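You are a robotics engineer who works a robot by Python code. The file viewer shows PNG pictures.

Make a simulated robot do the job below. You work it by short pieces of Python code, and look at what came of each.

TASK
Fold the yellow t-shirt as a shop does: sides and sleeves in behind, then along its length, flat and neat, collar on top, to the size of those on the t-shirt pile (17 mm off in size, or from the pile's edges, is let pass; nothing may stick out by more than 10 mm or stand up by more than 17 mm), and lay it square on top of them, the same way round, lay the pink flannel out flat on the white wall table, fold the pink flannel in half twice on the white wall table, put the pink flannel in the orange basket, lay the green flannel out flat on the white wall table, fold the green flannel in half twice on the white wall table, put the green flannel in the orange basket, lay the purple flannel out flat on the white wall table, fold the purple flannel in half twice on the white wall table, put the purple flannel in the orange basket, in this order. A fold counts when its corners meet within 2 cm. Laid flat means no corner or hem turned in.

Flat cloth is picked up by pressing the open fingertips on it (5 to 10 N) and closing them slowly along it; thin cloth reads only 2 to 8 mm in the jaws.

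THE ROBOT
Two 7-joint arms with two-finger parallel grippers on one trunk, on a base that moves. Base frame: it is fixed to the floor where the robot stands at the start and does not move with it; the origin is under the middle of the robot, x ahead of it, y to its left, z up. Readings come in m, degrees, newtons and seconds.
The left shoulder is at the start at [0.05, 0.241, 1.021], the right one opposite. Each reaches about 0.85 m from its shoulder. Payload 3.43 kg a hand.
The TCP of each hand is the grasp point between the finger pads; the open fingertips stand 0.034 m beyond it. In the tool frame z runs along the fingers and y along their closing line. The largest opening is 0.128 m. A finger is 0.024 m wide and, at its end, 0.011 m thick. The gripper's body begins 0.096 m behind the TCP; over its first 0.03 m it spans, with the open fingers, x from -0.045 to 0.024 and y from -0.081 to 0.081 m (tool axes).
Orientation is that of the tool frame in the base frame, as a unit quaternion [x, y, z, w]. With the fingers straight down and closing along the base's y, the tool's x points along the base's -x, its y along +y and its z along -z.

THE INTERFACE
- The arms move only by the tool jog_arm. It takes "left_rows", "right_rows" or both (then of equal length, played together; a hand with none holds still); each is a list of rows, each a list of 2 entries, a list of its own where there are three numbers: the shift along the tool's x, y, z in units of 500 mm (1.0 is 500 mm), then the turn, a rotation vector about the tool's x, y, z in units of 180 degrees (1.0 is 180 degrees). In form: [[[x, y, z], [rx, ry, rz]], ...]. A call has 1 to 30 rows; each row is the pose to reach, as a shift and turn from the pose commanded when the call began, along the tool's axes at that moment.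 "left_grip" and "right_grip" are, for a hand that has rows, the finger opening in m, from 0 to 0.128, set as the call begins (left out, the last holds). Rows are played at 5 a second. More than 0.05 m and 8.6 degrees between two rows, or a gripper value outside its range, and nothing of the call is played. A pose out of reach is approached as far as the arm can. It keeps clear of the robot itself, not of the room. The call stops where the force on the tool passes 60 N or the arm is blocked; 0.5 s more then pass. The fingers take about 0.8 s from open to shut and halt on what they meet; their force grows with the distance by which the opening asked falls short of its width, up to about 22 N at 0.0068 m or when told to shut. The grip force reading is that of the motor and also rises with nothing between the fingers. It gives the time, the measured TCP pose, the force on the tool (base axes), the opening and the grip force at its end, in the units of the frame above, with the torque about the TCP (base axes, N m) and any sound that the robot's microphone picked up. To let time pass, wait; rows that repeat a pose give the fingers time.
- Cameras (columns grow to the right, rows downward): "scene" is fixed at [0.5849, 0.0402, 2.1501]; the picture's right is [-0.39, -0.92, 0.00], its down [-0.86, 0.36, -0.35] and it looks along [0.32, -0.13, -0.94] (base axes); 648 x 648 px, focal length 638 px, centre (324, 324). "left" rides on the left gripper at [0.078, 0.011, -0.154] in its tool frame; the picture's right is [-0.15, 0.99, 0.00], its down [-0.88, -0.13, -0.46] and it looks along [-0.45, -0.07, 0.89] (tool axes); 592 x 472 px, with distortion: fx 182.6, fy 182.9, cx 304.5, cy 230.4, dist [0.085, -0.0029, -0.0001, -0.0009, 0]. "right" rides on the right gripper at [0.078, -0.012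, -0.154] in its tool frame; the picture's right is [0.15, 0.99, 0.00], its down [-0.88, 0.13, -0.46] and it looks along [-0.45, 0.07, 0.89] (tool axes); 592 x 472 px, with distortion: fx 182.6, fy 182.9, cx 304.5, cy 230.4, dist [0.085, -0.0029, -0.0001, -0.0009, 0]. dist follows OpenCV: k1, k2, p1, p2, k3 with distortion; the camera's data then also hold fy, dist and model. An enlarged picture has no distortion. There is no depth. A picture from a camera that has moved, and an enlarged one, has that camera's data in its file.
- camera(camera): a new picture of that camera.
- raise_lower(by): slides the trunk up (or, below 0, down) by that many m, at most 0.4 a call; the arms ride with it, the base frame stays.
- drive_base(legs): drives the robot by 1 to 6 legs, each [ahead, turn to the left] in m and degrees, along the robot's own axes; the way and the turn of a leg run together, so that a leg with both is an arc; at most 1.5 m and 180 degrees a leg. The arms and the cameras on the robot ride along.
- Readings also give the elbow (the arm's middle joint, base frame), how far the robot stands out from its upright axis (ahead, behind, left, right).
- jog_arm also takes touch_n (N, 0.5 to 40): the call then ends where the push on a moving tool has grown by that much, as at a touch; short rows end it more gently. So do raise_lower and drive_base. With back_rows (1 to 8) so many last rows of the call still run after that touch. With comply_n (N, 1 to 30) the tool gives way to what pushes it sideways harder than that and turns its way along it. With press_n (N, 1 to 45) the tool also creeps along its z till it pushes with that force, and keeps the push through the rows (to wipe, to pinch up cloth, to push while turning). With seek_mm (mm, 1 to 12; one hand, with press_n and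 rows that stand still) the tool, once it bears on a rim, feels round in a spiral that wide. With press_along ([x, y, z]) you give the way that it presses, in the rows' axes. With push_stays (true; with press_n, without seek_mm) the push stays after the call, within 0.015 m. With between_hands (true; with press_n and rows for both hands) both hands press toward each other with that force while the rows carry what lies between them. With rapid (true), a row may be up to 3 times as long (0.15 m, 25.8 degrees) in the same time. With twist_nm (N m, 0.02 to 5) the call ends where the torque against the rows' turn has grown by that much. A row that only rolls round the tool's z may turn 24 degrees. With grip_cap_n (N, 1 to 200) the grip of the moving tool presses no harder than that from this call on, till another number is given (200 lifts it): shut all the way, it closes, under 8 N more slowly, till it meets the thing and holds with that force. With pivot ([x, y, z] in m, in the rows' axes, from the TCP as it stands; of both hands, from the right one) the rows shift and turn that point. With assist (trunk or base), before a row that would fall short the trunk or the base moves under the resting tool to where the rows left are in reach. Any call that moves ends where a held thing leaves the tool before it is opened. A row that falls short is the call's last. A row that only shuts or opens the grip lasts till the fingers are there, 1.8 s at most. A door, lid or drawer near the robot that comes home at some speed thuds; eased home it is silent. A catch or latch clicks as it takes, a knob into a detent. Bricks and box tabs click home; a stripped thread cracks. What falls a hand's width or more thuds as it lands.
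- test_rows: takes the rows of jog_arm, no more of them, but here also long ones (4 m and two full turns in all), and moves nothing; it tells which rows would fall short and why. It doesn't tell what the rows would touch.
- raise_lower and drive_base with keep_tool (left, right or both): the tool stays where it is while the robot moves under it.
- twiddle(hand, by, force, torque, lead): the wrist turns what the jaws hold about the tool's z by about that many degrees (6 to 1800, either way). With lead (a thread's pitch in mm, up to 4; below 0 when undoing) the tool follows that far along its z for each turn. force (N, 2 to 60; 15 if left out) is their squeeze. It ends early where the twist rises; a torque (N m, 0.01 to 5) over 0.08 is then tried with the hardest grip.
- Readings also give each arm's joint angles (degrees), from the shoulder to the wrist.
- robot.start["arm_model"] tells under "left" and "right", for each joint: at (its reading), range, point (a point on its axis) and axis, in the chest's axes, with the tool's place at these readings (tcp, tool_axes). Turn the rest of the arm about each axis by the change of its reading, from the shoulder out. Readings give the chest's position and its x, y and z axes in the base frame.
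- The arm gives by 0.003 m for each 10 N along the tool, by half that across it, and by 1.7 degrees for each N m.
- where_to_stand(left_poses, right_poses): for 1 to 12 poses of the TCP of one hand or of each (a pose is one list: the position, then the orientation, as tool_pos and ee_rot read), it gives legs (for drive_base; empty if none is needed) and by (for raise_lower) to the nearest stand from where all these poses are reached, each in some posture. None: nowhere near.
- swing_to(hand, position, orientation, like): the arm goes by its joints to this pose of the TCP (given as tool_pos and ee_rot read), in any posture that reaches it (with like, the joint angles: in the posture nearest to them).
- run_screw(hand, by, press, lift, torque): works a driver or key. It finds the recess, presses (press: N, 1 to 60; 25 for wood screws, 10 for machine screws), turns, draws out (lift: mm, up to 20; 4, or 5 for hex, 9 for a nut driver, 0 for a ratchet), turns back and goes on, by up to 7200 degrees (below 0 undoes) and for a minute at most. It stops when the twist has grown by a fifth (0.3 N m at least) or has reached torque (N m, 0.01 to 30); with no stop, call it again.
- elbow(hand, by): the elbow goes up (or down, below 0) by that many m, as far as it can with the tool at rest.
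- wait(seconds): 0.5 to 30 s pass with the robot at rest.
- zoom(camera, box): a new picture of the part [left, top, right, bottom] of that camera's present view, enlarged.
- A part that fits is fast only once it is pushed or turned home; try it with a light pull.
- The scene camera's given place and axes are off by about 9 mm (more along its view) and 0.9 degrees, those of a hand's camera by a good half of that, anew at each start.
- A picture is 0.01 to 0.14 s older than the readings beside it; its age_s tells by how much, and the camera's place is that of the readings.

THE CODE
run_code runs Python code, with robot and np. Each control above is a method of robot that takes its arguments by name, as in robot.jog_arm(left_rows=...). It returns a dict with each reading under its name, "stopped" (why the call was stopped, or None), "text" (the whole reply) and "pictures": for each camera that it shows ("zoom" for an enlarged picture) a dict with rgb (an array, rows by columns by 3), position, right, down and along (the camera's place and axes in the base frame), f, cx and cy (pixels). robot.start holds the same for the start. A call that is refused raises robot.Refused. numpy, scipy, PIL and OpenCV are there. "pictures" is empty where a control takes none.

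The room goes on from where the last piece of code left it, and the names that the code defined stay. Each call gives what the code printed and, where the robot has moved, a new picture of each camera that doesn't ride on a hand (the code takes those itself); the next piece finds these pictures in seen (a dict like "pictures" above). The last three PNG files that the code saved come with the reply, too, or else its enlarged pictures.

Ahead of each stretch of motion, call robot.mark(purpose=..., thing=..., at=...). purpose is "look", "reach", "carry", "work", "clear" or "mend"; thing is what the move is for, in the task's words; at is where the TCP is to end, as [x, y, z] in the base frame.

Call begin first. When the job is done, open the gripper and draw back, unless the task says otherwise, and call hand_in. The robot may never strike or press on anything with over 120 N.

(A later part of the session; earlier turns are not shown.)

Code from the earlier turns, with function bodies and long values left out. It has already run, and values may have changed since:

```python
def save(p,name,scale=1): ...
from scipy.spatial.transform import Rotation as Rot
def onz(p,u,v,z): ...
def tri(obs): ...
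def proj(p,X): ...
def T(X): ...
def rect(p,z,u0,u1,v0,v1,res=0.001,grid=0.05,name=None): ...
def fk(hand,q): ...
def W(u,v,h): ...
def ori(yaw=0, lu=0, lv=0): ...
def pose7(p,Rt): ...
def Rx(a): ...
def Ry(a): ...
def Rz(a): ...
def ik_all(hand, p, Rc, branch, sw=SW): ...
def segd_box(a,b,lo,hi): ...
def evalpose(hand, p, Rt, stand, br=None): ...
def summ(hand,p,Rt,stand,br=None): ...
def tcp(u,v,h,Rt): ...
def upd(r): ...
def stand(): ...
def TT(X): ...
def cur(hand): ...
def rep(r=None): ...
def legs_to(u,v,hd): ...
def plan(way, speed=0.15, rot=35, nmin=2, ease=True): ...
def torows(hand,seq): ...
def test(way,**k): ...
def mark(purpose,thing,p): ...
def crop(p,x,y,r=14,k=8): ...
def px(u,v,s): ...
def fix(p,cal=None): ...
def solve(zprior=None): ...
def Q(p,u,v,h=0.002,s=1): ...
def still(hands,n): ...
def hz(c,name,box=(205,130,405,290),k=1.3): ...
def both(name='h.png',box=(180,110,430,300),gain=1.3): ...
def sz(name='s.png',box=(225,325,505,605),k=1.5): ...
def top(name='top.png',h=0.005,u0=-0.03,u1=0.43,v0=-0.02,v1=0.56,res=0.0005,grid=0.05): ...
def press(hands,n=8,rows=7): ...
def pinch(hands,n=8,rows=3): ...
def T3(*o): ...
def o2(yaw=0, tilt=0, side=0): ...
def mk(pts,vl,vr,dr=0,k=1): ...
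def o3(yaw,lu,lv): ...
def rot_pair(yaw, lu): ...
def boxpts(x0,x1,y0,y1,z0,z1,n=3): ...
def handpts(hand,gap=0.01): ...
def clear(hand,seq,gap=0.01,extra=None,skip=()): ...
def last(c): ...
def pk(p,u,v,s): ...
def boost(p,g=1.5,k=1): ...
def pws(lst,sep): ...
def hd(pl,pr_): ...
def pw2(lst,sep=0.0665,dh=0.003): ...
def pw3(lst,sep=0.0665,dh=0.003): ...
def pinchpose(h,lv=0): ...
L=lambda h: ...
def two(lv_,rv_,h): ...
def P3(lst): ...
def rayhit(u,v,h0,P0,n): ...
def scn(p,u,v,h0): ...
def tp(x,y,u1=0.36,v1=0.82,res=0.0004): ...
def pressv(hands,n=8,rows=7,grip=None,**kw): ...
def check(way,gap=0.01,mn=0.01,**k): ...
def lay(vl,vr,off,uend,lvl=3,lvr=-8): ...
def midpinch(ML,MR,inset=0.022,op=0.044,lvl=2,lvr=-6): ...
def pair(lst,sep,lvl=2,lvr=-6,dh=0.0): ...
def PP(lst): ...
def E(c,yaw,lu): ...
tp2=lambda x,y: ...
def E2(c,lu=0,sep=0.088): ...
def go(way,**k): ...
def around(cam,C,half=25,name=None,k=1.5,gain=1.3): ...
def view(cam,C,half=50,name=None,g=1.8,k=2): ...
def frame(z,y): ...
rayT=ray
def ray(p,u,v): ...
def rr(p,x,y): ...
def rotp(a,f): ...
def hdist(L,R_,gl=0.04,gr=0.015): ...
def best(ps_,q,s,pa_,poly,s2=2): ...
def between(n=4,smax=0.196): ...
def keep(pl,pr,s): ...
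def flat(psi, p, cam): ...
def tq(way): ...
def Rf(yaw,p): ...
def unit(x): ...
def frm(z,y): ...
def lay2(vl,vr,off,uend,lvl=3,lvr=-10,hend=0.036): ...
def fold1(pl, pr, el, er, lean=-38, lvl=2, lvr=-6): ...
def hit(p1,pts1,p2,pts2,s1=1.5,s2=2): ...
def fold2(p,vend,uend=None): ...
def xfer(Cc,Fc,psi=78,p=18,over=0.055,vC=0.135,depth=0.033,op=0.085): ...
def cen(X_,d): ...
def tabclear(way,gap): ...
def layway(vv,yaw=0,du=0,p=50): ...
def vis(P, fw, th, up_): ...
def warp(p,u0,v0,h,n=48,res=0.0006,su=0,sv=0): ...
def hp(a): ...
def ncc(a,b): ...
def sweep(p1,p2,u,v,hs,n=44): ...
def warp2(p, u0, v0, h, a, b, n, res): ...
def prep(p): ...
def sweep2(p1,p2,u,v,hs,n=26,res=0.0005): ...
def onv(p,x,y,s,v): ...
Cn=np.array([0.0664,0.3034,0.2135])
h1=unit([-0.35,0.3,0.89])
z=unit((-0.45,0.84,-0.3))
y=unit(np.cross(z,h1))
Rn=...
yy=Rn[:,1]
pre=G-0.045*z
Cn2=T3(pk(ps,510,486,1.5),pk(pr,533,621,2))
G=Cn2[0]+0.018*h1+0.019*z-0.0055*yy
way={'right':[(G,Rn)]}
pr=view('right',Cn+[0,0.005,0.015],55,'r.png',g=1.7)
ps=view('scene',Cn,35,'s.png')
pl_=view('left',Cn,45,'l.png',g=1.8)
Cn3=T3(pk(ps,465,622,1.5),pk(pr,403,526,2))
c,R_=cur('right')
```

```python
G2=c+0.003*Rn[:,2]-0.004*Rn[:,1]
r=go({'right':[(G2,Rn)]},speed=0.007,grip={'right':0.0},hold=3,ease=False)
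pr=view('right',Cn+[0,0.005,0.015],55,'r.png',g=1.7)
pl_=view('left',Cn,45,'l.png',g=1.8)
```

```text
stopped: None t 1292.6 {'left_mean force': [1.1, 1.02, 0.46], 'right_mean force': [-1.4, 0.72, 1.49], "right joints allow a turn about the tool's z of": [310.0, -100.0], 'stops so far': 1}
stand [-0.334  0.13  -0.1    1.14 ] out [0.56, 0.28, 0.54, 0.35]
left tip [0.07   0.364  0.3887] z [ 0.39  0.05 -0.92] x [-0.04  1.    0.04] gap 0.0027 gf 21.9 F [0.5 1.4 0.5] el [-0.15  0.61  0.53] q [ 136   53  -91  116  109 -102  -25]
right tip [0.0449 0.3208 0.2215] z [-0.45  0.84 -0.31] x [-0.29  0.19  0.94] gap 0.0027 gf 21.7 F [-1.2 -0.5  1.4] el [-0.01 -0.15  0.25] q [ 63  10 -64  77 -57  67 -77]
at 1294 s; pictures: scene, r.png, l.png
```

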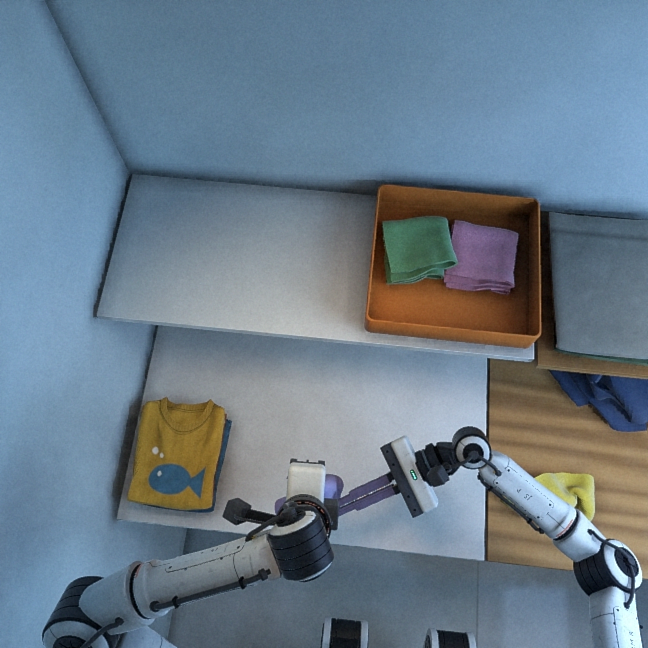

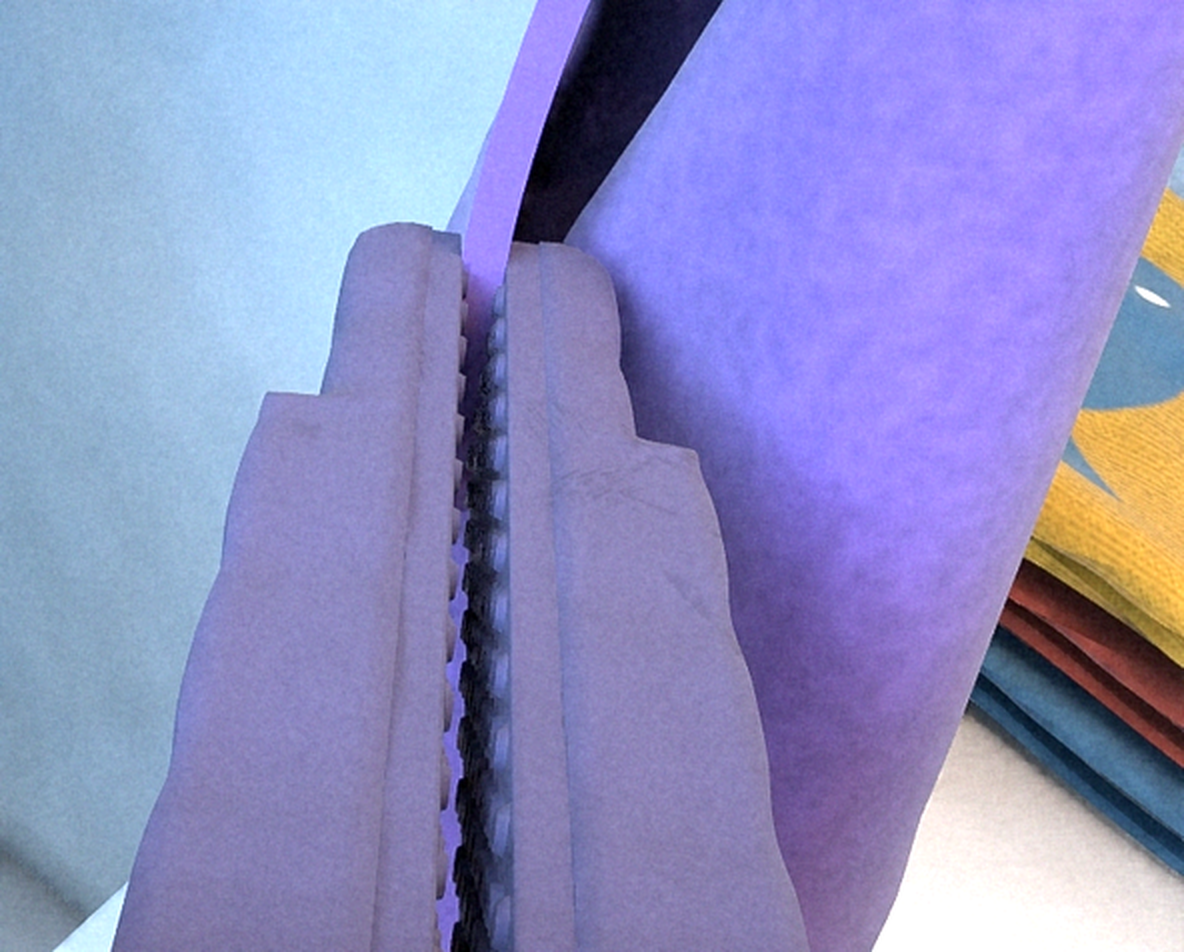

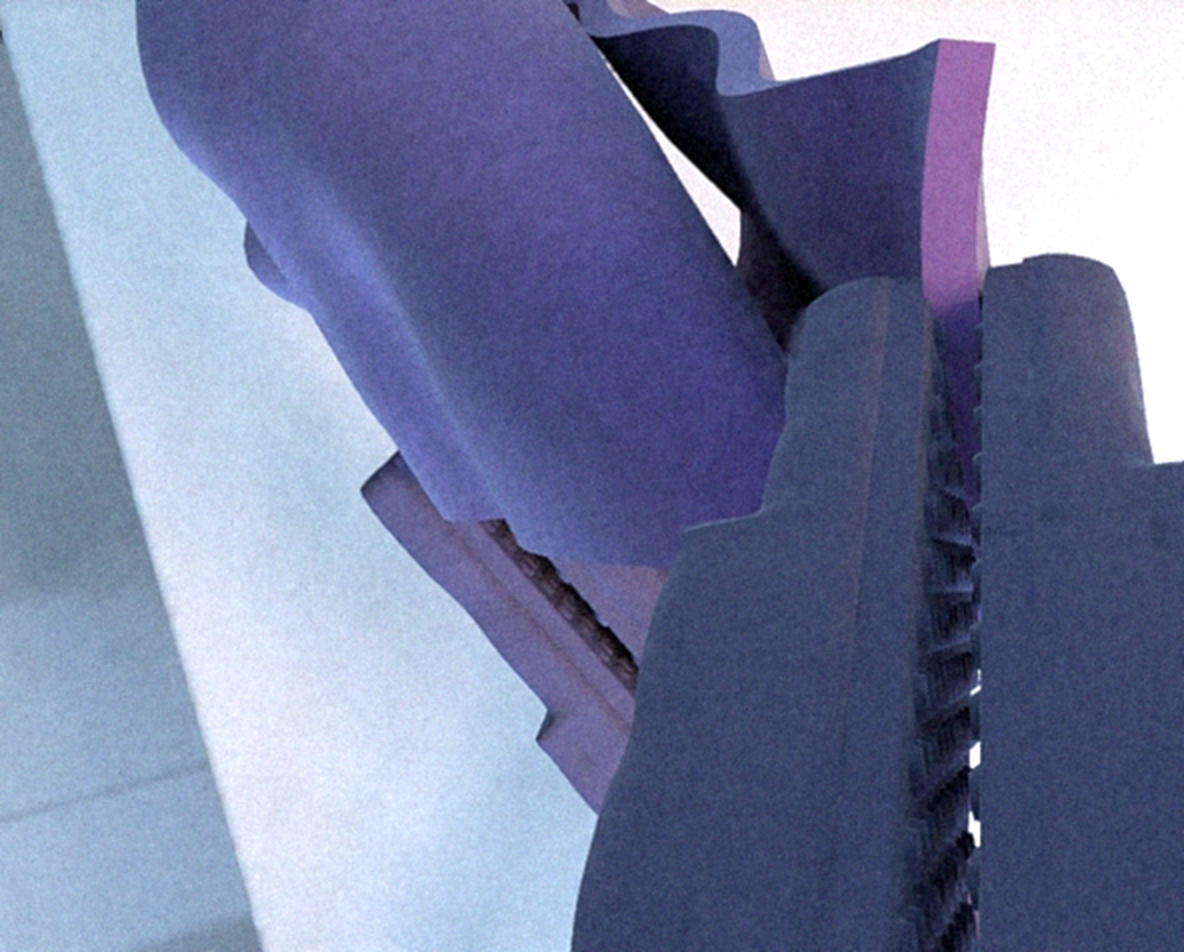

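```python
from scipy.spatial.transform import Slerp
cL,RL=cur('left');cR,RR=cur('right')
RLe=ori(270,-5,1);RRe=ori(-90,-5,-10)
sl=Slerp([0,1],Rot.from_matrix([RL,RLe]));sr=Slerp([0,1],Rot.from_matrix([RR,RRe]))
way={'left':[],'right':[]}
for t,ang,hl,sep in[(0.2,60,0.385,0.178),(0.42,42,0.372,0.183),(0.7,20,0.345,0.187),(1,0,0.315,0.19)]:
    pl=np.array([0.07-0.025*t,0.364-0.012*t,hl]);a=np.radians(ang)
    pr_=pl+sep*np.array([-0.1*(1-t),-np.cos(a),-np.sin(a)])
    way['left'].append((pl,sl(t).as_matrix()));way['right'].append((pr_,sr(t).as_matrix()))
if check(way,0.003):
    mark('work','purple flannel',way['right'][-1][0])
    r=go(way,speed=0.11,rot=30)
    pr=view('right',(0.045,0.26,0.2),150,'r.png',g=1.6)
    pl_=view('left',(0.045,0.3,0.22),110,'l.png',g=1.6)
    ps=view('scene',(0.05,0.26,0.2),100,'s.png')
```

```text
left {}
right {}
hands 0.08 12 of 13
13 rows; every row is in reach
stopped: None t 1298.2 {"left joints allow a turn about the tool's z of": [150.0, -220.0], "right joints allow a turn about the tool's z of": [230.0, -170.0], 'stops so far': 1}
stand [-0.334  0.13  -0.1    1.141] out [0.44, 0.28, 0.54, 0.36]
left tip [0.0465 0.352  0.3151] z [ 0.09 -0.02 -1.  ] x [ 0.    1.   -0.02] gap 0.0027 gf 22.0 F [0.9 1.1 2.3] el [-0.12  0.61  0.5 ] q [ 127   53  -94  113  116 -100  -28]
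right tip [0.0446 0.1624 0.3155] z [ 0.09  0.17 -0.98] x [-0.02  0.99  0.17] gap 0.0027 gf 22.1 F [-0.5  2.5  0.7] el [-0.01 -0.17  0.51] q [114  16 -80  98 -69  92  -3]
at 1299 s; pictures: scene, r.png, l.png, s.png
```

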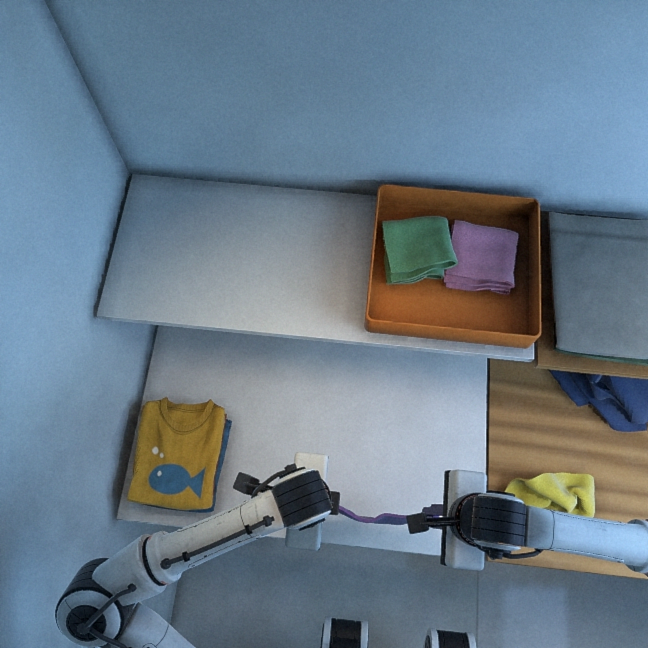

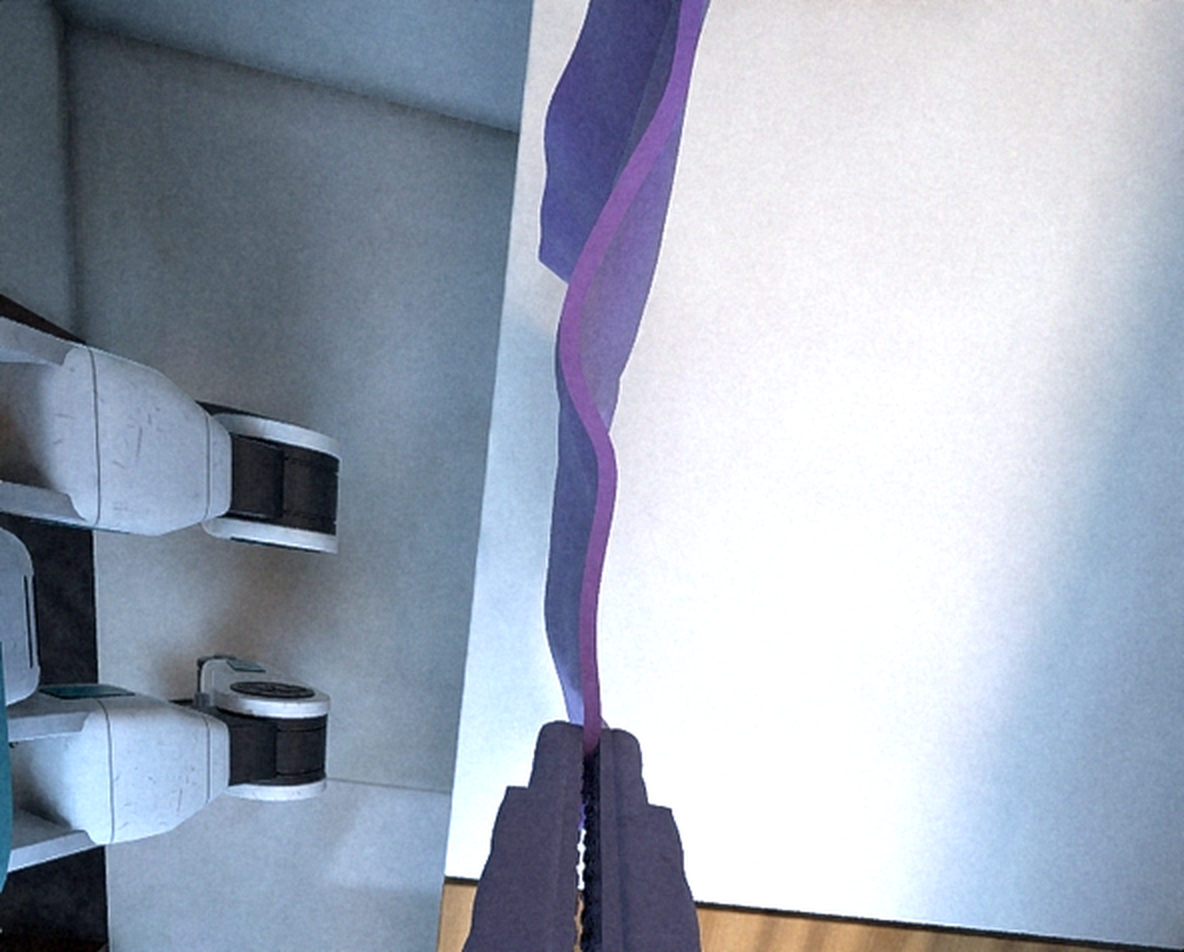

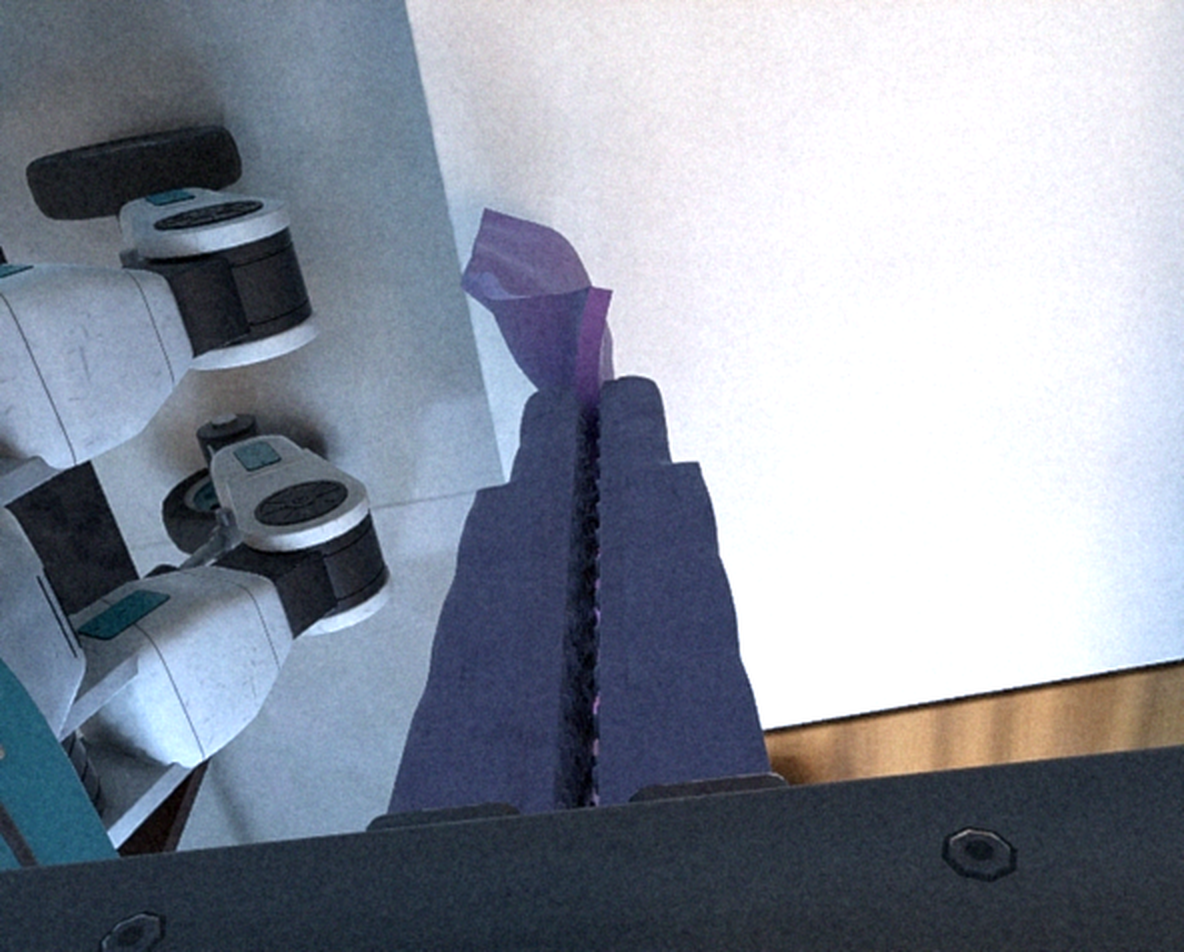

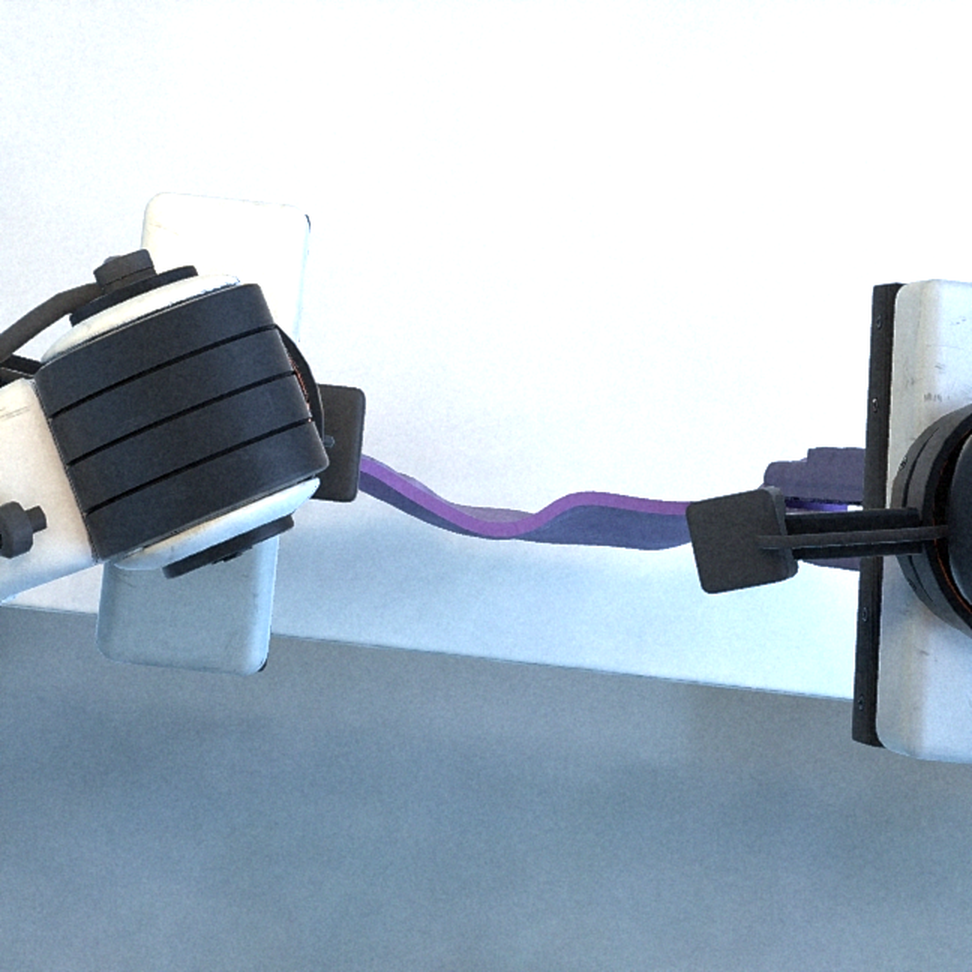

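```python
way=lay2(0.358,0.162,-0.002,0.225,lvl=1,lvr=-8)
if check(way,0.003,mn=-1):
    mark('work','purple flannel',way['left'][-1][0])
    r=go(way,speed=0.12)
    pr=view('right',(0.17,0.2,0.01),140,'r.png',g=1.4)
    pl_=view('left',(0.17,0.35,0.01),140,'l.png',g=1.4)
    ps=view('scene',(0.14,0.26,0.0),100,'s.png')
```

```text
left {}
right {}
hands 0.078 3 of 19
19 rows; every row is in reach
stopped: None t 1304.3 {"left joints allow a turn about the tool's z of": [120.0, -220.0], "right joints allow a turn about the tool's z of": [210.0, -130.0], 'stops so far': 1}
stand [-0.334  0.13  -0.1    1.14 ] out [0.62, 0.28, 0.48, 0.31]
left tip [0.2242 0.3593 0.0356] z [ 0.07 -0.02 -1.  ] x [-0.    1.   -0.02] gap 0.0027 gf 22.3 F [-0.2  0.8  2.5] el [-0.02  0.54  0.39] q [  92   36 -108   78   93  -70  -48]
right tip [0.2227 0.1619 0.0357] z [ 0.07  0.15 -0.99] x [-0.01  0.99  0.15] gap 0.0027 gf 22.2 F [-1.4  1.4  0.6] el [ 0.02 -0.11  0.36] q [  86    4 -100   60  -87   70  -34]
at 1304 s; pictures: scene, r.png, l.png, s.png
```

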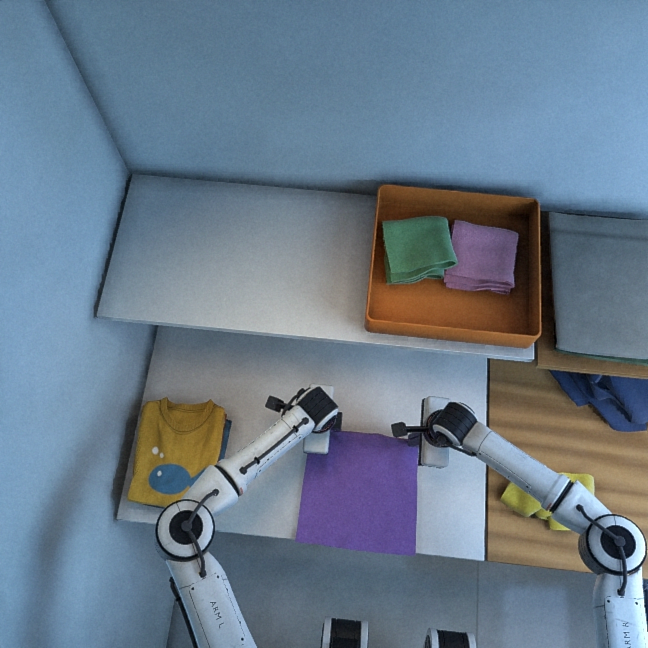

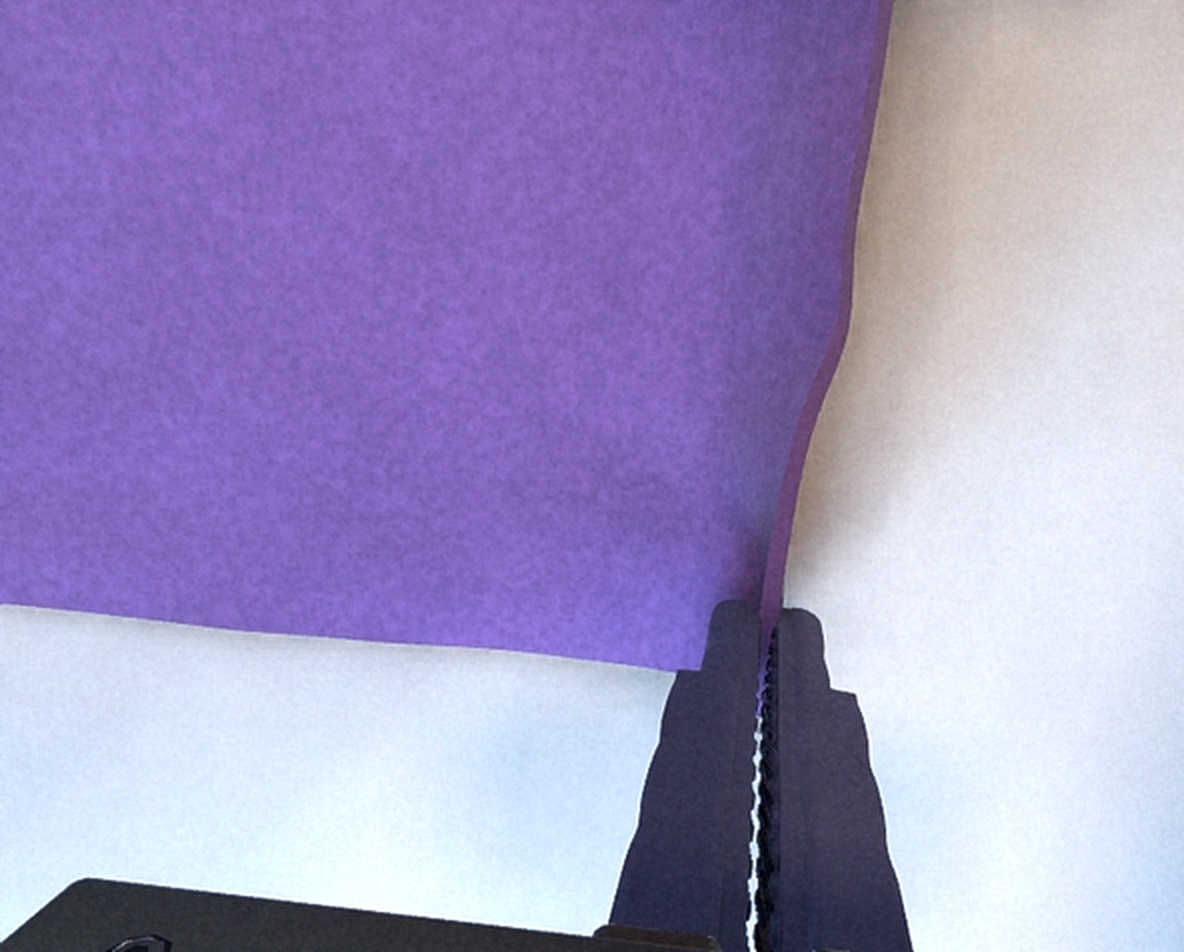

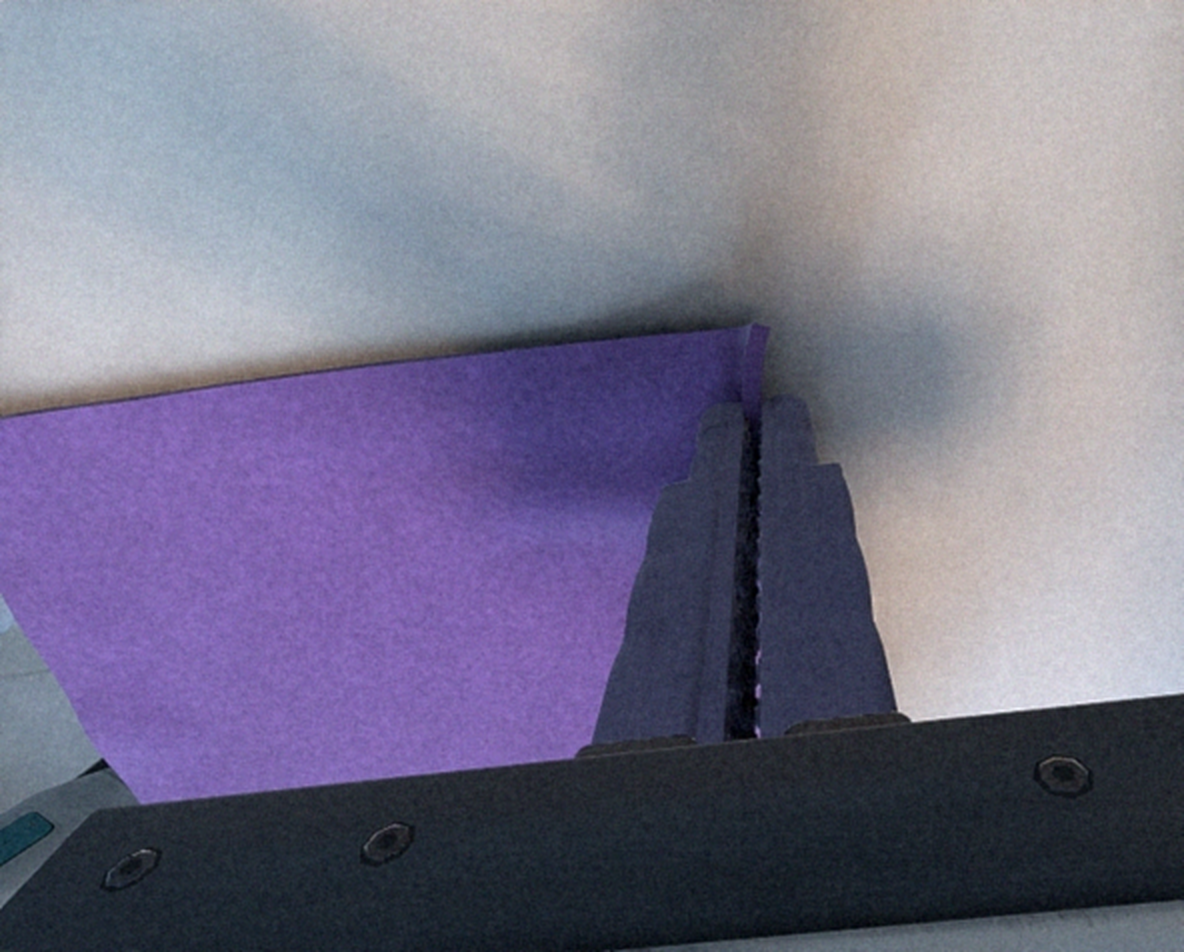

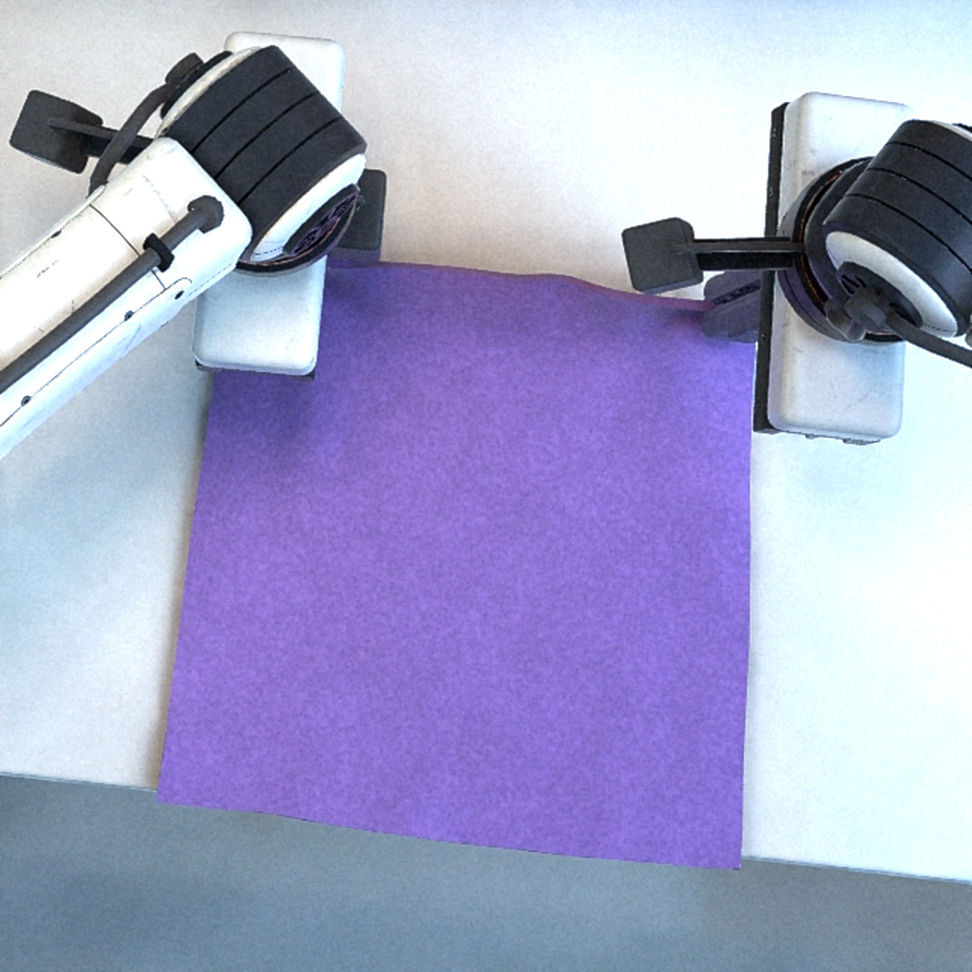

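```python
RL=ori(270,-6,1);RR=ori(-90,-6,-8)
w1={'left':[((0.238,0.36,0.031),RL),((0.245,0.361,0.022),RL)],'right':[((0.237,0.161,0.031),RR),((0.244,0.160,0.022),RR)]}
w2={'left':[((0.247,0.361,0.024),RL),((0.253,0.361,0.036),ori(270,-9,1)),((0.25,0.365,0.075),ori(270,-14,2))],'right':[((0.246,0.16,0.024),RR),((0.252,0.16,0.036),ori(-90,-9,-8)),((0.249,0.158,0.075),ori(-90,-14,-8))]}
full={h:w1[h]+w2[h] for h in w1}
if check(full,0.044,mn=0.008):
    r=go(w1,speed=0.04,quiet=True)
    mark('clear','purple flannel',w2['left'][-1][0])
    r=go({h:[w2[h][0]] for h in w2},speed=0.005,ease=False,grip={'left':0.044,'right':0.044},quiet=True)
    r=go({h:w2[h][1:] for h in w2},speed=0.07)
    r=upd(robot.wait(seconds=1.5))
    pr=view('right',(0.2,0.2,0.01),120,'r.png',g=1.4)
    pl_=view('left',(0.2,0.35,0.01),120,'l.png',g=1.4)
    ps=view('scene',(0.14,0.26,0.0),100,'s.png')
```

```text
left {}
right {}
hands 0.081 0 of 5
5 rows; every row is in reach
stopped: None t 1308.9 {"left joints allow a turn about the tool's z of": [120.0, -210.0], "right joints allow a turn about the tool's z of": [200.0, -140.0], 'stops so far': 1}
stand [-0.334  0.13  -0.1    1.141] out [0.62, 0.28, 0.5, 0.32]
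left tip [0.2507 0.3651 0.0754] z [ 0.24 -0.04 -0.97] x [ 0.01  1.   -0.04] gap 0.0443 gf 0.1 F [1.2 1.9 0.4] el [-0.04  0.56  0.4 ] q [  96   41 -108   86   87  -65  -44]
right tip [0.2495 0.1577 0.0749] z [ 0.23  0.14 -0.96] x [-0.03  0.99  0.13] gap 0.0441 gf 0.0 F [-0.7  2.3 -0.3] el [ 0.02 -0.13  0.38] q [  91    7 -101   68  -94   67  -28]
at 1310 s; pictures: scene, r.png, l.png, s.png
```

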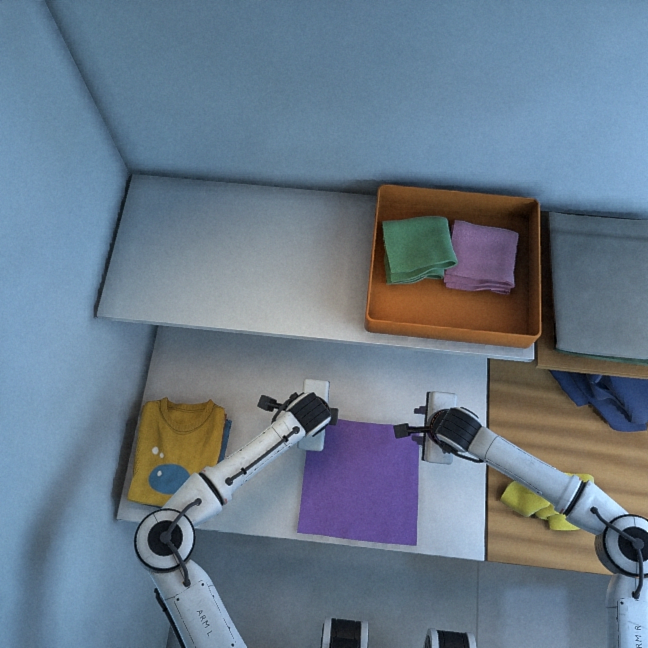

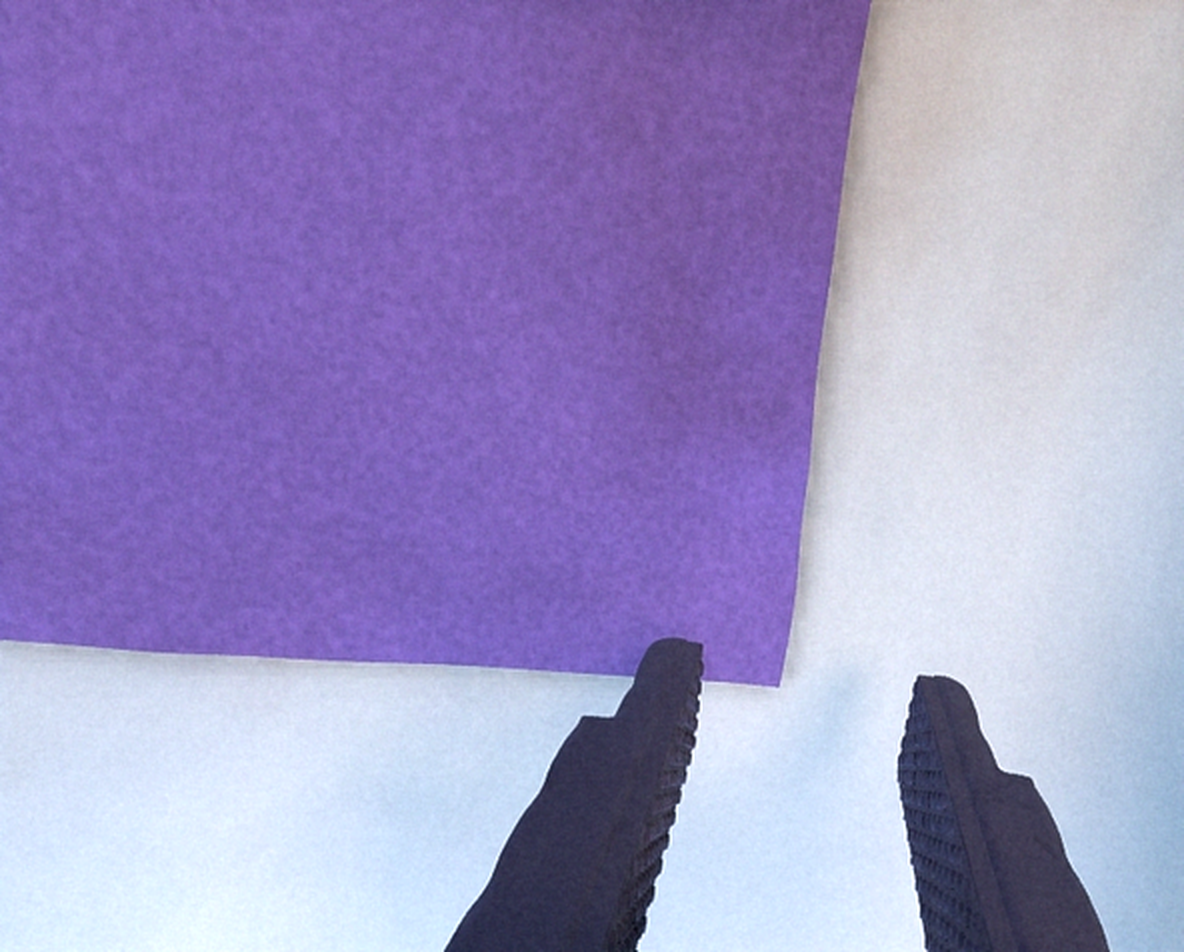

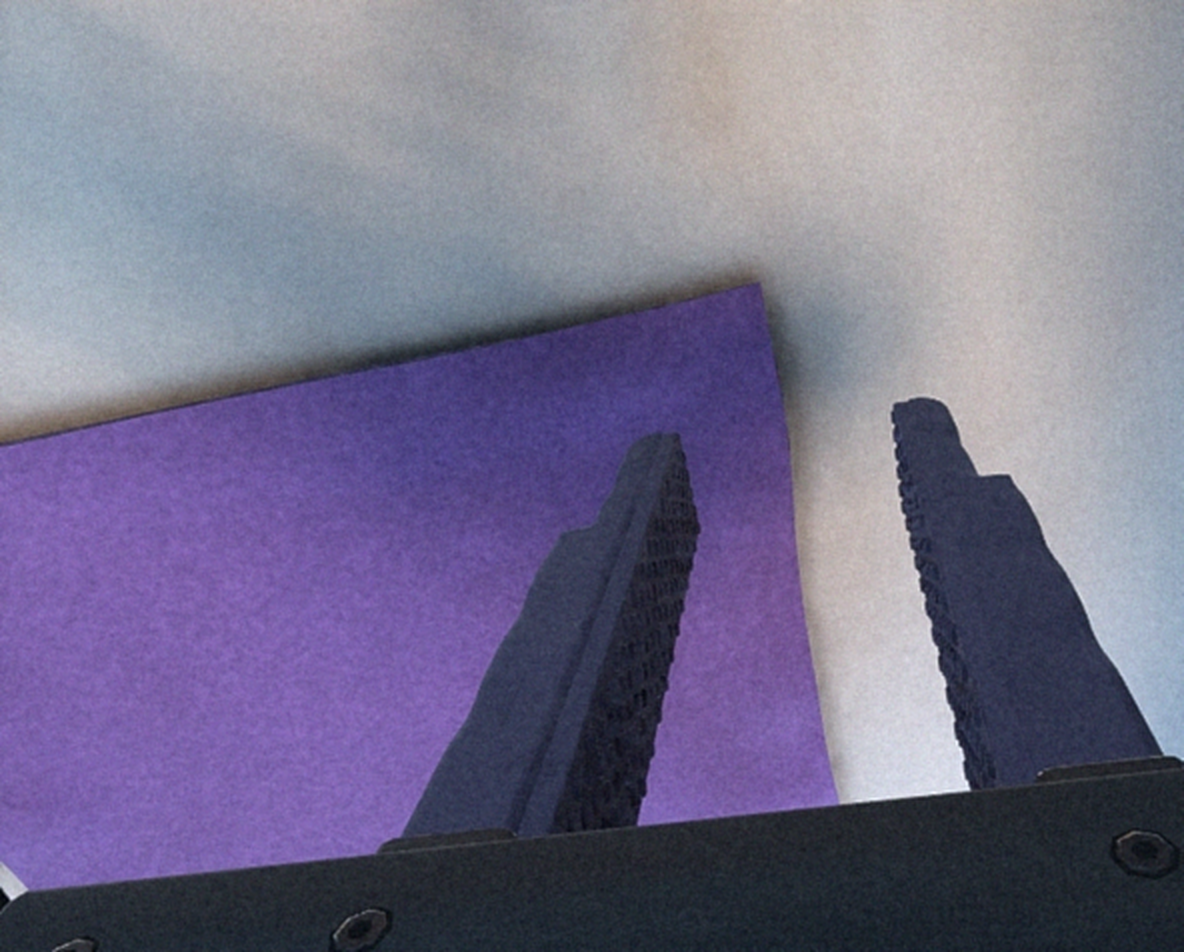

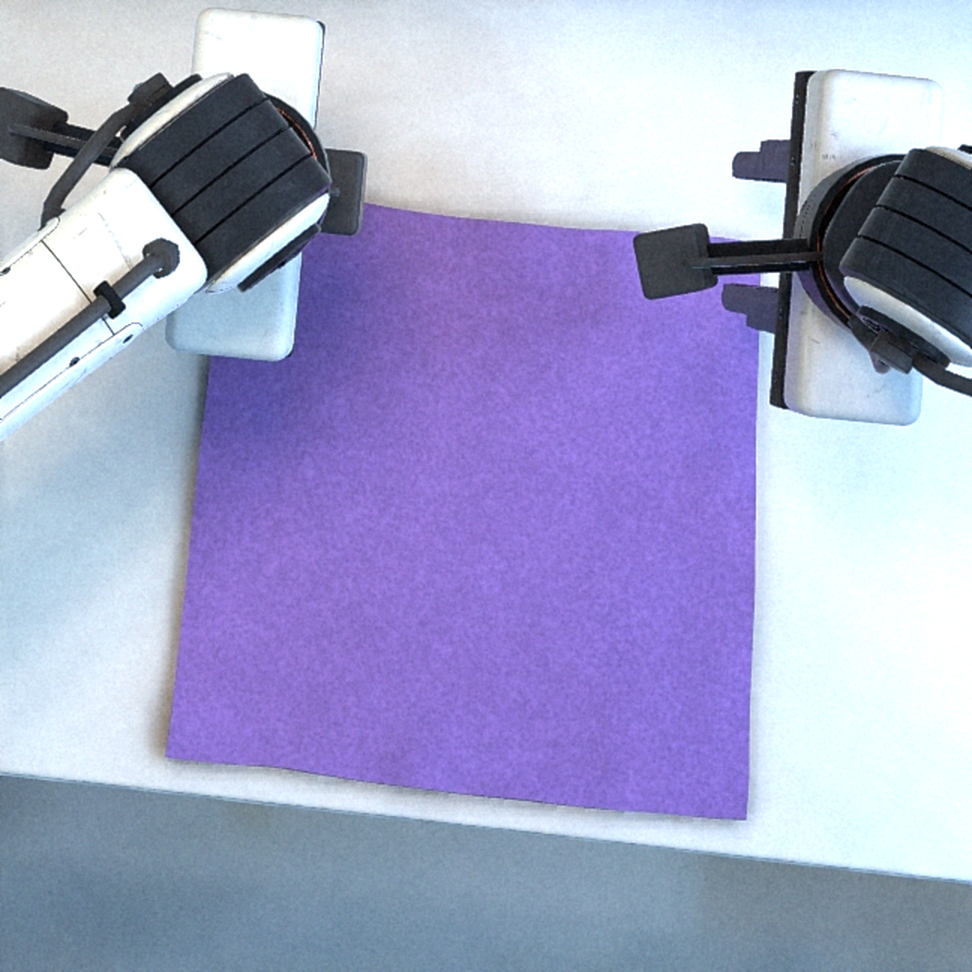

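```python
NL=Q(ps,167,757,0.007,1.5);NR=Q(ps,746,820,0.007,1.5);FR=Q(pr,781,687,0.007,2);FL=Q(pl_,761,283,0.007,2)
print(np.round([NL,NR,FR,FL],4))
print('far hem R',[np.round(Q(pr,x,y,0.007,2),4) for x,y in[(790,640),(797,585),(810,470),(835,200)]])
print('far hem L',[np.round(Q(pl_,x,y,0.007,2),4) for x,y in[(772,345),(790,430),(798,560),(820,700)]])
print('far hem S',[np.round(Q(ps,x,y,0.007,1.5),4) for x,y in[(370,204),(440,216),(540,226),(630,231),(720,238)]])
print('near hem S',[np.round(Q(ps,x,y,0.007,1.5),4) for x,y in[(230,764),(300,771),(400,787),(500,799),(600,808),(700,817)]])
print('left edge',[np.round(Q(ps,x,y,0.007,1.5),4) for x,y in[(208,370),(190,560)]],[np.round(Q(pl_,x,y,0.007,2),4) for x,y in[(500,342),(200,398)]])
print('right edge',[np.round(Q(ps,x,y,0.007,1.5),4) for x,y in[(759,350),(754,600)]],[np.round(Q(pr,x,y,0.007,2),4) for x,y in[(500,667),(100,647)]])
```

```text
[[0.0127 0.3872 0.007 ]
 [0.0134 0.1406 0.007 ]
 [0.2612 0.1469 0.007 ]
 [0.2606 0.3909 0.007 ]]
far hem R [array([0.2619, 0.1607, 0.007 ]), array([0.2616, 0.1763, 0.007 ]), array([0.2606, 0.2068, 0.007 ]), array([0.2573, 0.2695, 0.007 ])]
far hem L [array([0.261 , 0.3738, 0.007 ]), array([0.2624, 0.3483, 0.007 ]), array([0.2588, 0.3056, 0.007 ]), array([0.2587, 0.2504, 0.007 ])]
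far hem S [array([0.2596, 0.3244, 0.007 ]), array([0.2574, 0.2923, 0.007 ]), array([0.2576, 0.2469, 0.007 ]), array([0.2596, 0.2063, 0.007 ]), array([0.2607, 0.1656, 0.007 ])]
near hem S [array([0.0127, 0.3602, 0.007 ]), array([0.013 , 0.3303, 0.007 ]), array([0.0111, 0.2874, 0.007 ]), array([0.0108, 0.2447, 0.007 ]), array([0.0117, 0.2023, 0.007 ]), array([0.0125, 0.16  , 0.007 ])]
left edge [array([0.1774, 0.3888, 0.007 ]), array([0.0948, 0.3871, 0.007 ])] [array([0.1909, 0.3891, 0.007 ]), array([0.1177, 0.3901, 0.007 ])]
right edge [array([0.2121, 0.1455, 0.007 ]), array([0.1039, 0.142 , 0.007 ])] [array([0.1842, 0.1458, 0.007 ]), array([0.0928, 0.1424, 0.007 ])]
at 1310 s; pictures: none, as the robot has not moved
```

```python
RL=ori(270,0,2);RR=ori(-90,0,-5)
pL=np.array([0.2345,0.372,0.0]);pR=np.array([0.2345,0.165,0.0])
way={'left':[(pL+[0.002,0,0.035],ori(270,-4,2)),(pL+[0,0,0.0105],RL)],'right':[(pR+[0.002,0,0.035],ori(-90,-4,-6)),(pR+[0,0,0.0105],RR)]}
if check(way,0.044,mn=0.0):
    mark('reach','purple flannel',pL+[0,0,0.005])
    r=go(way,speed=0.07,quiet=True)
    r=press(['left','right'],n=8,rows=7)
    pr=view('right',pR,60,'r.png',g=1.7)
    pl_=view('left',pL,60,'l.png',g=1.7)
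```

```text
left {'shelf': (0.046, 'wrist', 4)}
right {'shelf': (0.046, 'wrist', 4)}
hands 0.083 4 of 5
5 rows; every row is in reach
stopped: None t 1313.7 {'left_mean force': [2.13, 0.5, 5.14], 'right_mean force': [0.33, 1.58, 5.02], "left joints allow a turn about the tool's z of": [110.0, -230.0], "right joints allow a turn about the tool's z of": [220.0, -120.0], 'stops so far': 1}
stand [-0.334  0.13  -0.1    1.142] out [0.64, 0.28, 0.46, 0.3]
left tip [0.2347 0.3723 0.0068] z [ 0.   -0.04 -1.  ] x [-0.    1.   -0.04] gap 0.0443 gf 0.0 F [1.5 1.6 7.3] el [-0.01  0.52  0.37] q [  88   32 -109   67   99  -70  -57]
right tip [0.2349 0.1655 0.0064] z [ 0.01  0.09 -1.  ] x [-0.    1.    0.09] gap 0.0443 gf 0.0 F [-0.7  1.6  8.6] el [ 0.02 -0.06  0.34] q [  82   -6 -101   39  -84   74  -45]
at 1314 s; pictures: scene, r.png, l.png
```

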